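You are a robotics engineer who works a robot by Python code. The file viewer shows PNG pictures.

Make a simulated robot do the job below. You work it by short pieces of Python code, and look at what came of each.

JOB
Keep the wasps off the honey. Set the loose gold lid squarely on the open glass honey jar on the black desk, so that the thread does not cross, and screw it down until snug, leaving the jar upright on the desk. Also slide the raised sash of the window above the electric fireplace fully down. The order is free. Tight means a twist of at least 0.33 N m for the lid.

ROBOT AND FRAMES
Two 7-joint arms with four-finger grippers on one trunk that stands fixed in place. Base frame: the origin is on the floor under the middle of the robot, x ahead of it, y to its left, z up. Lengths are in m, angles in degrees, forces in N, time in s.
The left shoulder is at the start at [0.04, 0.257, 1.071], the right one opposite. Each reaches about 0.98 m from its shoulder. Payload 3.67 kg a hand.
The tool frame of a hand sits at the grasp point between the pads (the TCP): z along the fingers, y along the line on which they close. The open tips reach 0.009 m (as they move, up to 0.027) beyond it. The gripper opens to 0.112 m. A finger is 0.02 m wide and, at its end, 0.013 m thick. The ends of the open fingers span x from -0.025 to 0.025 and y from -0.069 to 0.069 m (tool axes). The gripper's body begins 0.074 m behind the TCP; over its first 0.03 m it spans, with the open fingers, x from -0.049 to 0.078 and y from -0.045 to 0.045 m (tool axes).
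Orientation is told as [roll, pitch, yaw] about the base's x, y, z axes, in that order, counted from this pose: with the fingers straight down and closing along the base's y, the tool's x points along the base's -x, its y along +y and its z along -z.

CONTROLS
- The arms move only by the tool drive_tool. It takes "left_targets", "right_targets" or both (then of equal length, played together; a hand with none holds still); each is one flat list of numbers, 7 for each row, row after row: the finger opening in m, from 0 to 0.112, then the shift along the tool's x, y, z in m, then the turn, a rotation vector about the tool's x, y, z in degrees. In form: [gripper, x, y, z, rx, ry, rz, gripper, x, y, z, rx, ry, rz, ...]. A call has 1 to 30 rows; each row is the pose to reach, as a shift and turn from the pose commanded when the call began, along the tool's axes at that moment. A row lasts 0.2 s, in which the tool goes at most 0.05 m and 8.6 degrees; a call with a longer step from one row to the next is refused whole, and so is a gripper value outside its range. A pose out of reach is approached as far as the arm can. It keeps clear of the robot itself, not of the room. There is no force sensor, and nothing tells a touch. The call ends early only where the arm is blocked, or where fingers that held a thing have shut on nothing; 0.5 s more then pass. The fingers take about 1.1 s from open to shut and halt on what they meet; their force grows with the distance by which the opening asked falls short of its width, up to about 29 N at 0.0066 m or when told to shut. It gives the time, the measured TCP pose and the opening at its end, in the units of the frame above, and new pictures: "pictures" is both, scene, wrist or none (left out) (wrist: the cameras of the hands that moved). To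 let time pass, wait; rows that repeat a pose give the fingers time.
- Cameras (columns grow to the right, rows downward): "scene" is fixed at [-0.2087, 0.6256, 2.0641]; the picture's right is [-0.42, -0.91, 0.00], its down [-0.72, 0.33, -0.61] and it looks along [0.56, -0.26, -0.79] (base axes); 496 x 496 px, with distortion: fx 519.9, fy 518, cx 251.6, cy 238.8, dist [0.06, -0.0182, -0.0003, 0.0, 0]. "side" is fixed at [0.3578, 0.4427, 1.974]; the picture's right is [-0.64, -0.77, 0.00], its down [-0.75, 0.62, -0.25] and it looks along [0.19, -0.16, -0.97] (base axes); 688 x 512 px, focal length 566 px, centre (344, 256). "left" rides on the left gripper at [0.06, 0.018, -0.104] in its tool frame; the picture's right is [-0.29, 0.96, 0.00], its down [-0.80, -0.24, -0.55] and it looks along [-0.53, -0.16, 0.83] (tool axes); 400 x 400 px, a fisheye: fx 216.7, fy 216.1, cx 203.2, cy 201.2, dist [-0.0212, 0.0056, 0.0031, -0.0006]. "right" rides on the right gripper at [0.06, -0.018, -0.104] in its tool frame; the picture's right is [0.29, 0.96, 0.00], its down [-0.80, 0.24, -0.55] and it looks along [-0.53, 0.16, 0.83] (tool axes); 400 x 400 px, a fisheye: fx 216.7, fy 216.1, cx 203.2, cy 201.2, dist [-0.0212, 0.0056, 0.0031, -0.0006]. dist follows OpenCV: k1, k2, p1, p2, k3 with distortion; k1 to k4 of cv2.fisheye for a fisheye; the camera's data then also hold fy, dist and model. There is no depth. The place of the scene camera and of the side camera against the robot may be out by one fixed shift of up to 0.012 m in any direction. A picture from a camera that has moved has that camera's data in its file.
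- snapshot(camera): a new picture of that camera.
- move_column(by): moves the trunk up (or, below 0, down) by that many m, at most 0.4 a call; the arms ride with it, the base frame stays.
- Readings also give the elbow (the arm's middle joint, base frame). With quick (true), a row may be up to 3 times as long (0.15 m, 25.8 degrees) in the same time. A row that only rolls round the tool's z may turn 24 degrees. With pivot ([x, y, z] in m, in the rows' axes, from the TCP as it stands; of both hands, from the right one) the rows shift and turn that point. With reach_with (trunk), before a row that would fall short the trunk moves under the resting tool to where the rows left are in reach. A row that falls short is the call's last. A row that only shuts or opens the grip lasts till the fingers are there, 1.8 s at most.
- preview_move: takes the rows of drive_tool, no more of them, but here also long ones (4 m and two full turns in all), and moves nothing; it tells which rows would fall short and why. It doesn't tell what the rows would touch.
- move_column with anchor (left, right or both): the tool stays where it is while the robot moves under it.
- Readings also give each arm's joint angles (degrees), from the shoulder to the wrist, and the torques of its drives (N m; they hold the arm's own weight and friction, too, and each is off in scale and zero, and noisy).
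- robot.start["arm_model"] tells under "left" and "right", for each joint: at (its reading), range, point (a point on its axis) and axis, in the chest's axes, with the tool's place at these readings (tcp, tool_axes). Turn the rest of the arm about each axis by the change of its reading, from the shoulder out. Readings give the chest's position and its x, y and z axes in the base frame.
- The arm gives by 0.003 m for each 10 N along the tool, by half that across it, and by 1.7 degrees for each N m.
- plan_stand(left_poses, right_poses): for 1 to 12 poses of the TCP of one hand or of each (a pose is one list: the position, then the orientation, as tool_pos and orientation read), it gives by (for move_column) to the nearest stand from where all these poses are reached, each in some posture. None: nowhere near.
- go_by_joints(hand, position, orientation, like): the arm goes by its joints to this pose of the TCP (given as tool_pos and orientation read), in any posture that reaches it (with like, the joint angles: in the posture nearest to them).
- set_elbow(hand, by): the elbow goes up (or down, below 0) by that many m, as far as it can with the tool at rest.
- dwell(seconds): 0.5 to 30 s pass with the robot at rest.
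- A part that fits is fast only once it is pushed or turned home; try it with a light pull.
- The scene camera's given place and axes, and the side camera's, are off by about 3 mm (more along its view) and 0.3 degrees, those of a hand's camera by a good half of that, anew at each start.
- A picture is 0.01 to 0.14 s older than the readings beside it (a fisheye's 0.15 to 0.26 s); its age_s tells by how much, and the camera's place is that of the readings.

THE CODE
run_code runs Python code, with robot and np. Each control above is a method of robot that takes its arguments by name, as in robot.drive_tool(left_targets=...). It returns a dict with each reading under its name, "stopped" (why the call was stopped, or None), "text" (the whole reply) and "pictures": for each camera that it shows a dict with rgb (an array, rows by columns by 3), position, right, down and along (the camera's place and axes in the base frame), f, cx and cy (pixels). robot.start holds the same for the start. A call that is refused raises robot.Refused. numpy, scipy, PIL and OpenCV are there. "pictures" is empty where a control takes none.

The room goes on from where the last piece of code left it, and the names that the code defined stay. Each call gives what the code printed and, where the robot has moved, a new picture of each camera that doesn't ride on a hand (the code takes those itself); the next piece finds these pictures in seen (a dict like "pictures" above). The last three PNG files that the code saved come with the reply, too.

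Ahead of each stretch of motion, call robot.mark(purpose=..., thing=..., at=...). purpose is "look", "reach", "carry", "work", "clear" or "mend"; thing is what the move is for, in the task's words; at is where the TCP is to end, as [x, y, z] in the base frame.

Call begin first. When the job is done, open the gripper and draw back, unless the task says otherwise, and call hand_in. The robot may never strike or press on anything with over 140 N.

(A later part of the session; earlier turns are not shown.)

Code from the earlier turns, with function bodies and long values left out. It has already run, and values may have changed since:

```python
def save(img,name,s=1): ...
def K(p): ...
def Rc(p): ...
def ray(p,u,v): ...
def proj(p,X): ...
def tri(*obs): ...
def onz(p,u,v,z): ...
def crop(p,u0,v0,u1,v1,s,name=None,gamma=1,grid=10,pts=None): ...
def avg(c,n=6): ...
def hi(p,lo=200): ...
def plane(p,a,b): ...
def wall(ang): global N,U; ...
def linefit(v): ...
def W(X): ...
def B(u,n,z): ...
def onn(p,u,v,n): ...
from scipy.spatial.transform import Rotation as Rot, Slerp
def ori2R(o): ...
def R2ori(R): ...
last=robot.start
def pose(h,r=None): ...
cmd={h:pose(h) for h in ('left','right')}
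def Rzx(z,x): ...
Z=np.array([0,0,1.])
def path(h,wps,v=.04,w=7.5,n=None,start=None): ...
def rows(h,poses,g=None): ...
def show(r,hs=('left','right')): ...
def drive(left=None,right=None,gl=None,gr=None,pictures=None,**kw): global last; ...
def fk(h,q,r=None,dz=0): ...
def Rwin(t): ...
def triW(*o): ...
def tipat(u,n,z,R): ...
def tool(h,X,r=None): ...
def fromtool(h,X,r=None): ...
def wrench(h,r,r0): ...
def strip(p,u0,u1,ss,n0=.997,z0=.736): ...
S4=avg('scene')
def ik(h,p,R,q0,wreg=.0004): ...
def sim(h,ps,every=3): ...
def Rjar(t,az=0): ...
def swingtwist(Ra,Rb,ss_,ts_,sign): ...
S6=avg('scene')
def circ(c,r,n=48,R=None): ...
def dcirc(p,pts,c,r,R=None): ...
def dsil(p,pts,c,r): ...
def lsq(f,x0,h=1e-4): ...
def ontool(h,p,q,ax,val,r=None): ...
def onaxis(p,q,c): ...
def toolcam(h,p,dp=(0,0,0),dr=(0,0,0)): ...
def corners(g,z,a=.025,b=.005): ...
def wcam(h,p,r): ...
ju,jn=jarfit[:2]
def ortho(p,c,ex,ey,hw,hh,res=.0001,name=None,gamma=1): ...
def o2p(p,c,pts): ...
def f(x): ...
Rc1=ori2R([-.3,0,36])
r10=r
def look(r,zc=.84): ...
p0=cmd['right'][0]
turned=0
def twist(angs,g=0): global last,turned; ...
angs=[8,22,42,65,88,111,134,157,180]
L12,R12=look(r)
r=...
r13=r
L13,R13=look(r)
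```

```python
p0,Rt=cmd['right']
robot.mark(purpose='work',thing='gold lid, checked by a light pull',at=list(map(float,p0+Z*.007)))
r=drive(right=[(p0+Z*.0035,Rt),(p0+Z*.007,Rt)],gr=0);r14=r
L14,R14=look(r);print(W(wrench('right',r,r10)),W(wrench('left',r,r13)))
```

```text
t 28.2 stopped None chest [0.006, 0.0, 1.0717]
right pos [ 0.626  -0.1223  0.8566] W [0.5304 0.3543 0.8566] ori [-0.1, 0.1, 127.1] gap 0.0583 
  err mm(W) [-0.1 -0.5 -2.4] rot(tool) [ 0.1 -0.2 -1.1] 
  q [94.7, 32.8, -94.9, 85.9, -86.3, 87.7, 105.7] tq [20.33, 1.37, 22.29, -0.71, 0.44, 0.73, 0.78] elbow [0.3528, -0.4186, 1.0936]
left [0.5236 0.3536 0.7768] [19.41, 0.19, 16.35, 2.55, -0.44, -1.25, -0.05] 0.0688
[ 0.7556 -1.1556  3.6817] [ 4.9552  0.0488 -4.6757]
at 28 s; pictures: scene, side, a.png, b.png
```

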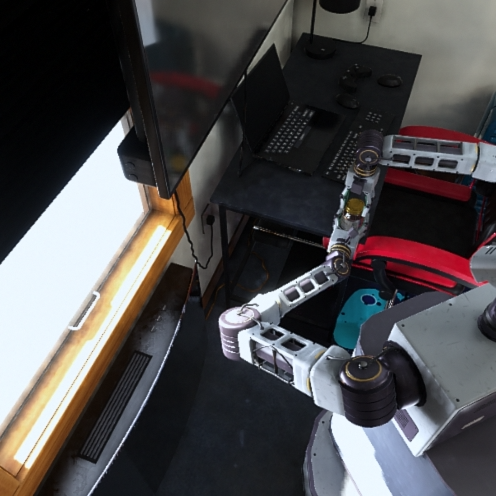

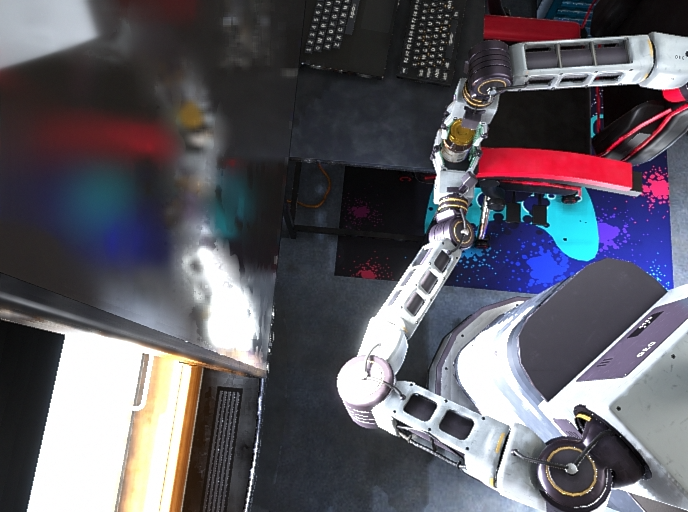

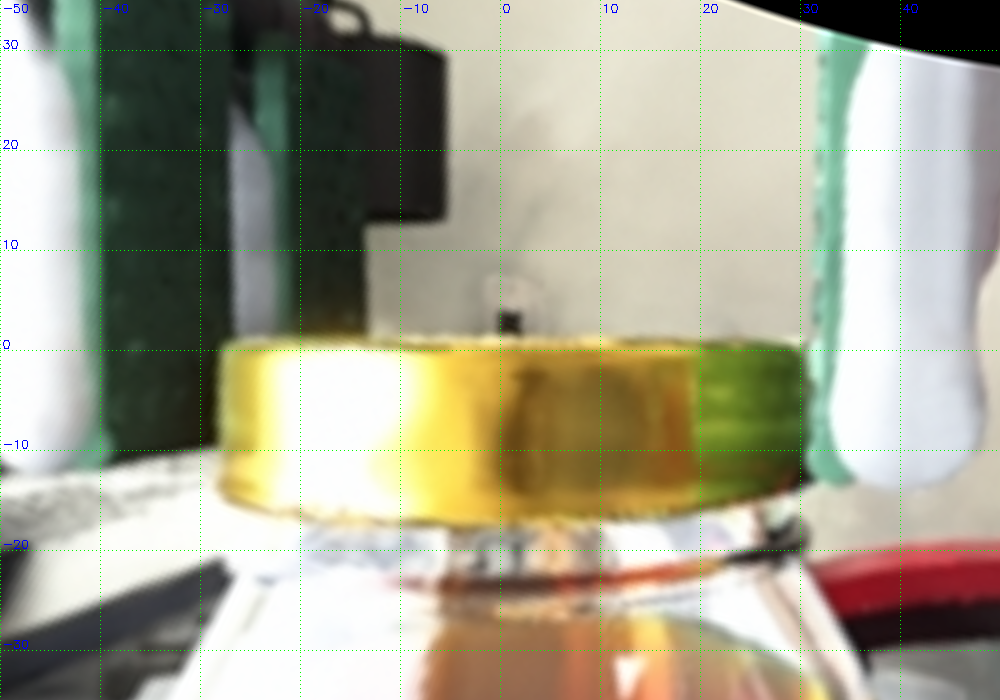

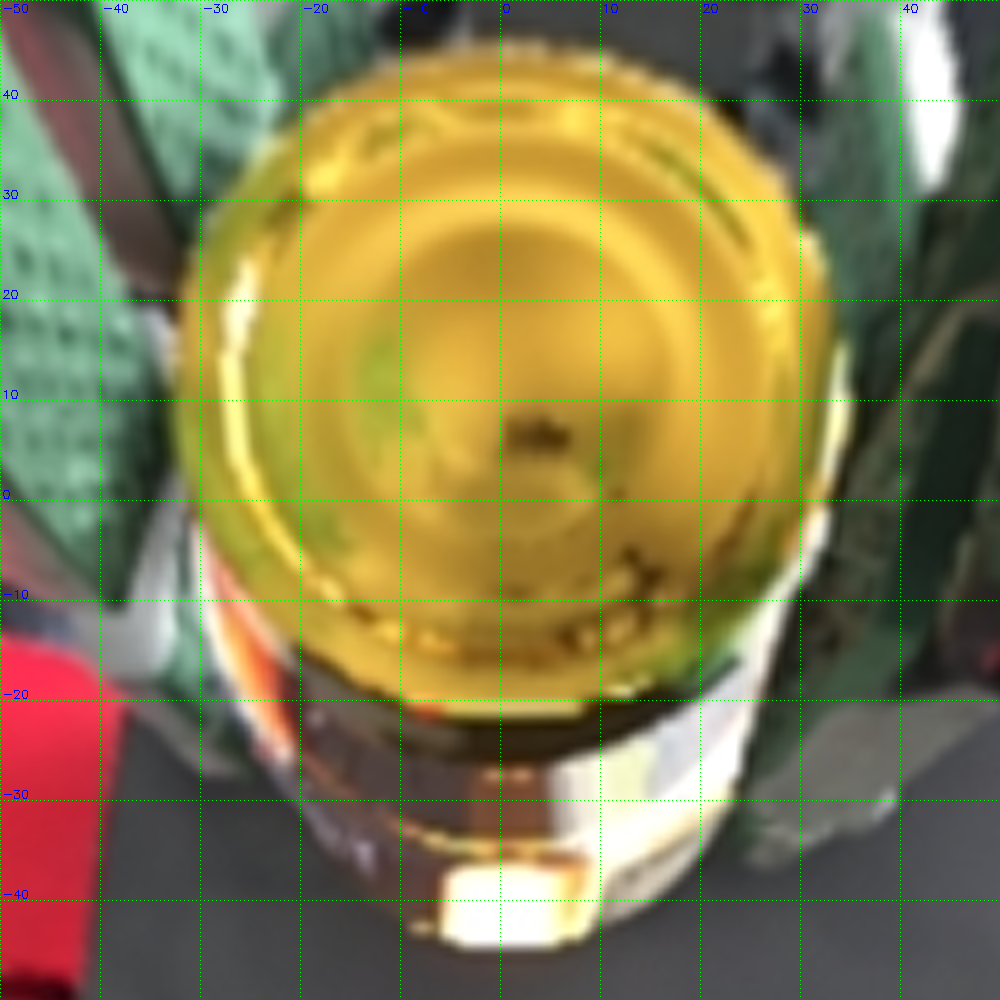

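```python
pa=p0+Z*.001
pr=[(pa,Rt),(pa,Rt)]+path('right',[(pa+Z*.05,None),(pa+B(-.01,-.04,.13),None)],n=7,start=(pa,Rt))
pl=[cmd['left']]*2+path('left',[(B(.46,jn,.778),None),(B(.385,jn,.80),None)],n=7)
gl=[0]+[.112]*8;gr=[0]+[.10]+[.112]*7
t=robot.preview_move(left_targets=rows('left',pl,gl),right_targets=rows('right',pr,gr))['text'];print(t)
if t.startswith('every'):
    robot.mark(purpose='clear',thing='honey jar and gold lid',at=list(map(float,pr[-1][0])))
    r=drive(left=pl,gl=gl,right=pr,gr=gr);r15=r
    L15=avg('left');S15=avg('scene')
    crop(L15,100,30,330,230,4,'a.png',grid=20)
    save(np.concatenate([crop(S6,0,0,496,496,1.5,grid=100),crop(S15,0,0,496,496,1.5,grid=100)],1),'b.png')
    save(np.concatenate([crop(S4,20,280,120,400,5),crop(S15,20,280,120,400,5)],1),'c.png')
```

```text
every row is in reach
t 31.5 stopped None chest [0.0047, 0.0008, 1.0701]
left pos [ 0.5246 -0.0185  0.7997] W [0.3853 0.3565 0.7997] ori [-2.9, 86.9, 132.3] gap 0.1117 
  err mm(W) [ 0.3 -0.5 -0.3] rot(tool) [ 0.   -0.1   0.16] 
  q [61.5, 49.4, -100.4, 120.8, -52.5, -35.4, -65.5] tq [14.89, 1.4, 13.78, 5.39, -0.96, -0.33, -0.08] elbow [0.2591, 0.5035, 0.9453]
right pos [ 0.5897 -0.1434  0.983 ] W [0.5195 0.3138 0.983 ] ori [0.1, 0.1, 126.1] gap 0.1119 
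  err mm(W) [-1.  -1.1  0. ] rot(tool) [-0.1 -0.2 -0.1] 
  q [104.6, 37.7, -90.6, 91.2, -78.5, 97.9, 108.2] tq [17.19, -0.62, 19.65, -2.59, -0.05, -0.18, 0.17] elbow [0.3282, -0.4458, 1.1425]
at 32 s; pictures: scene, side, a.png, b.png, c.png
```

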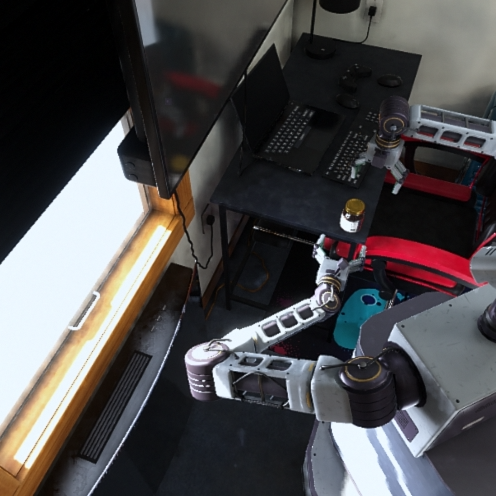

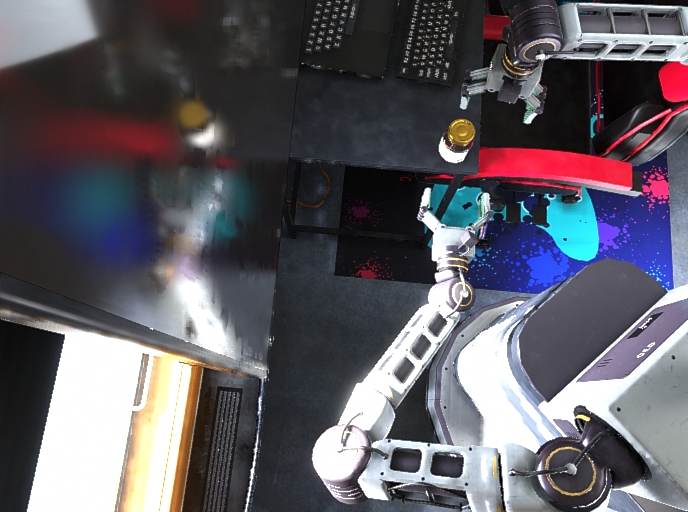

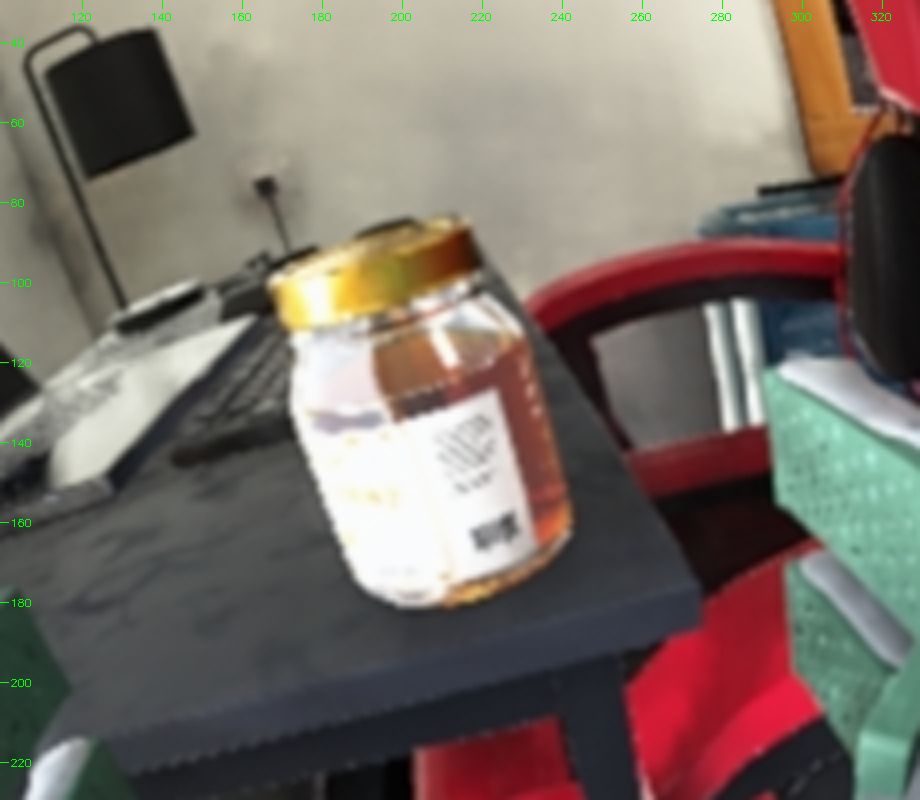

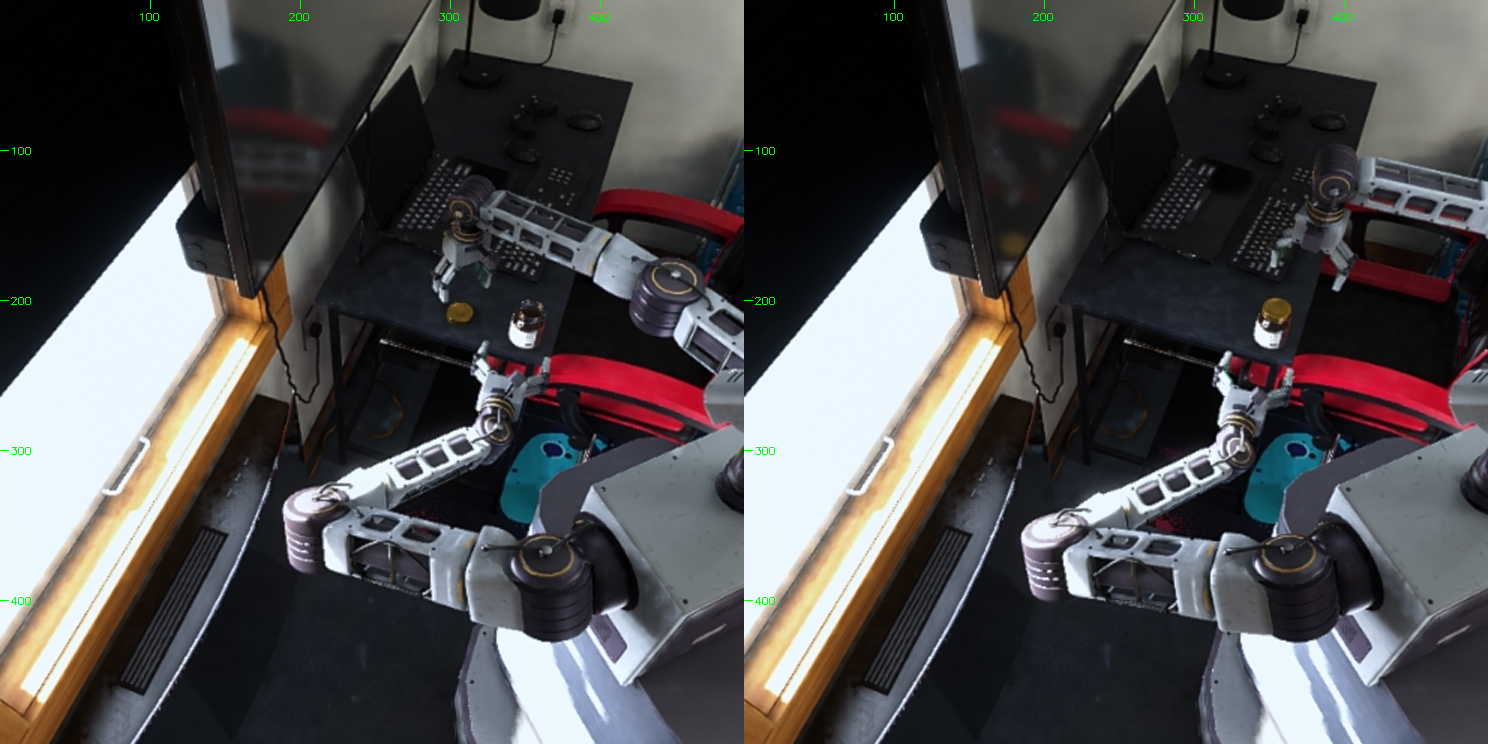

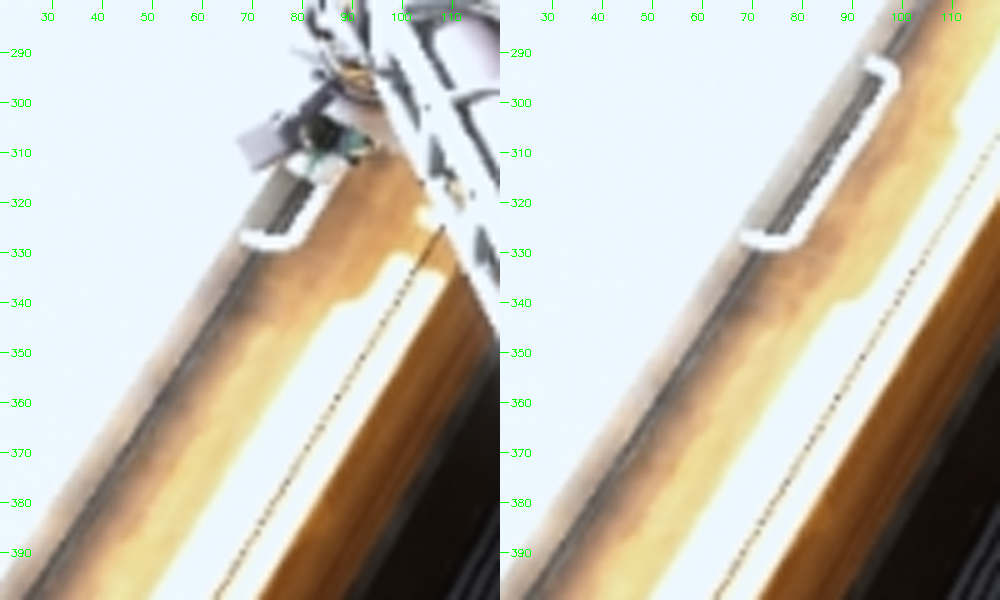

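Request:
hand_in()

```text
Handed in.
```

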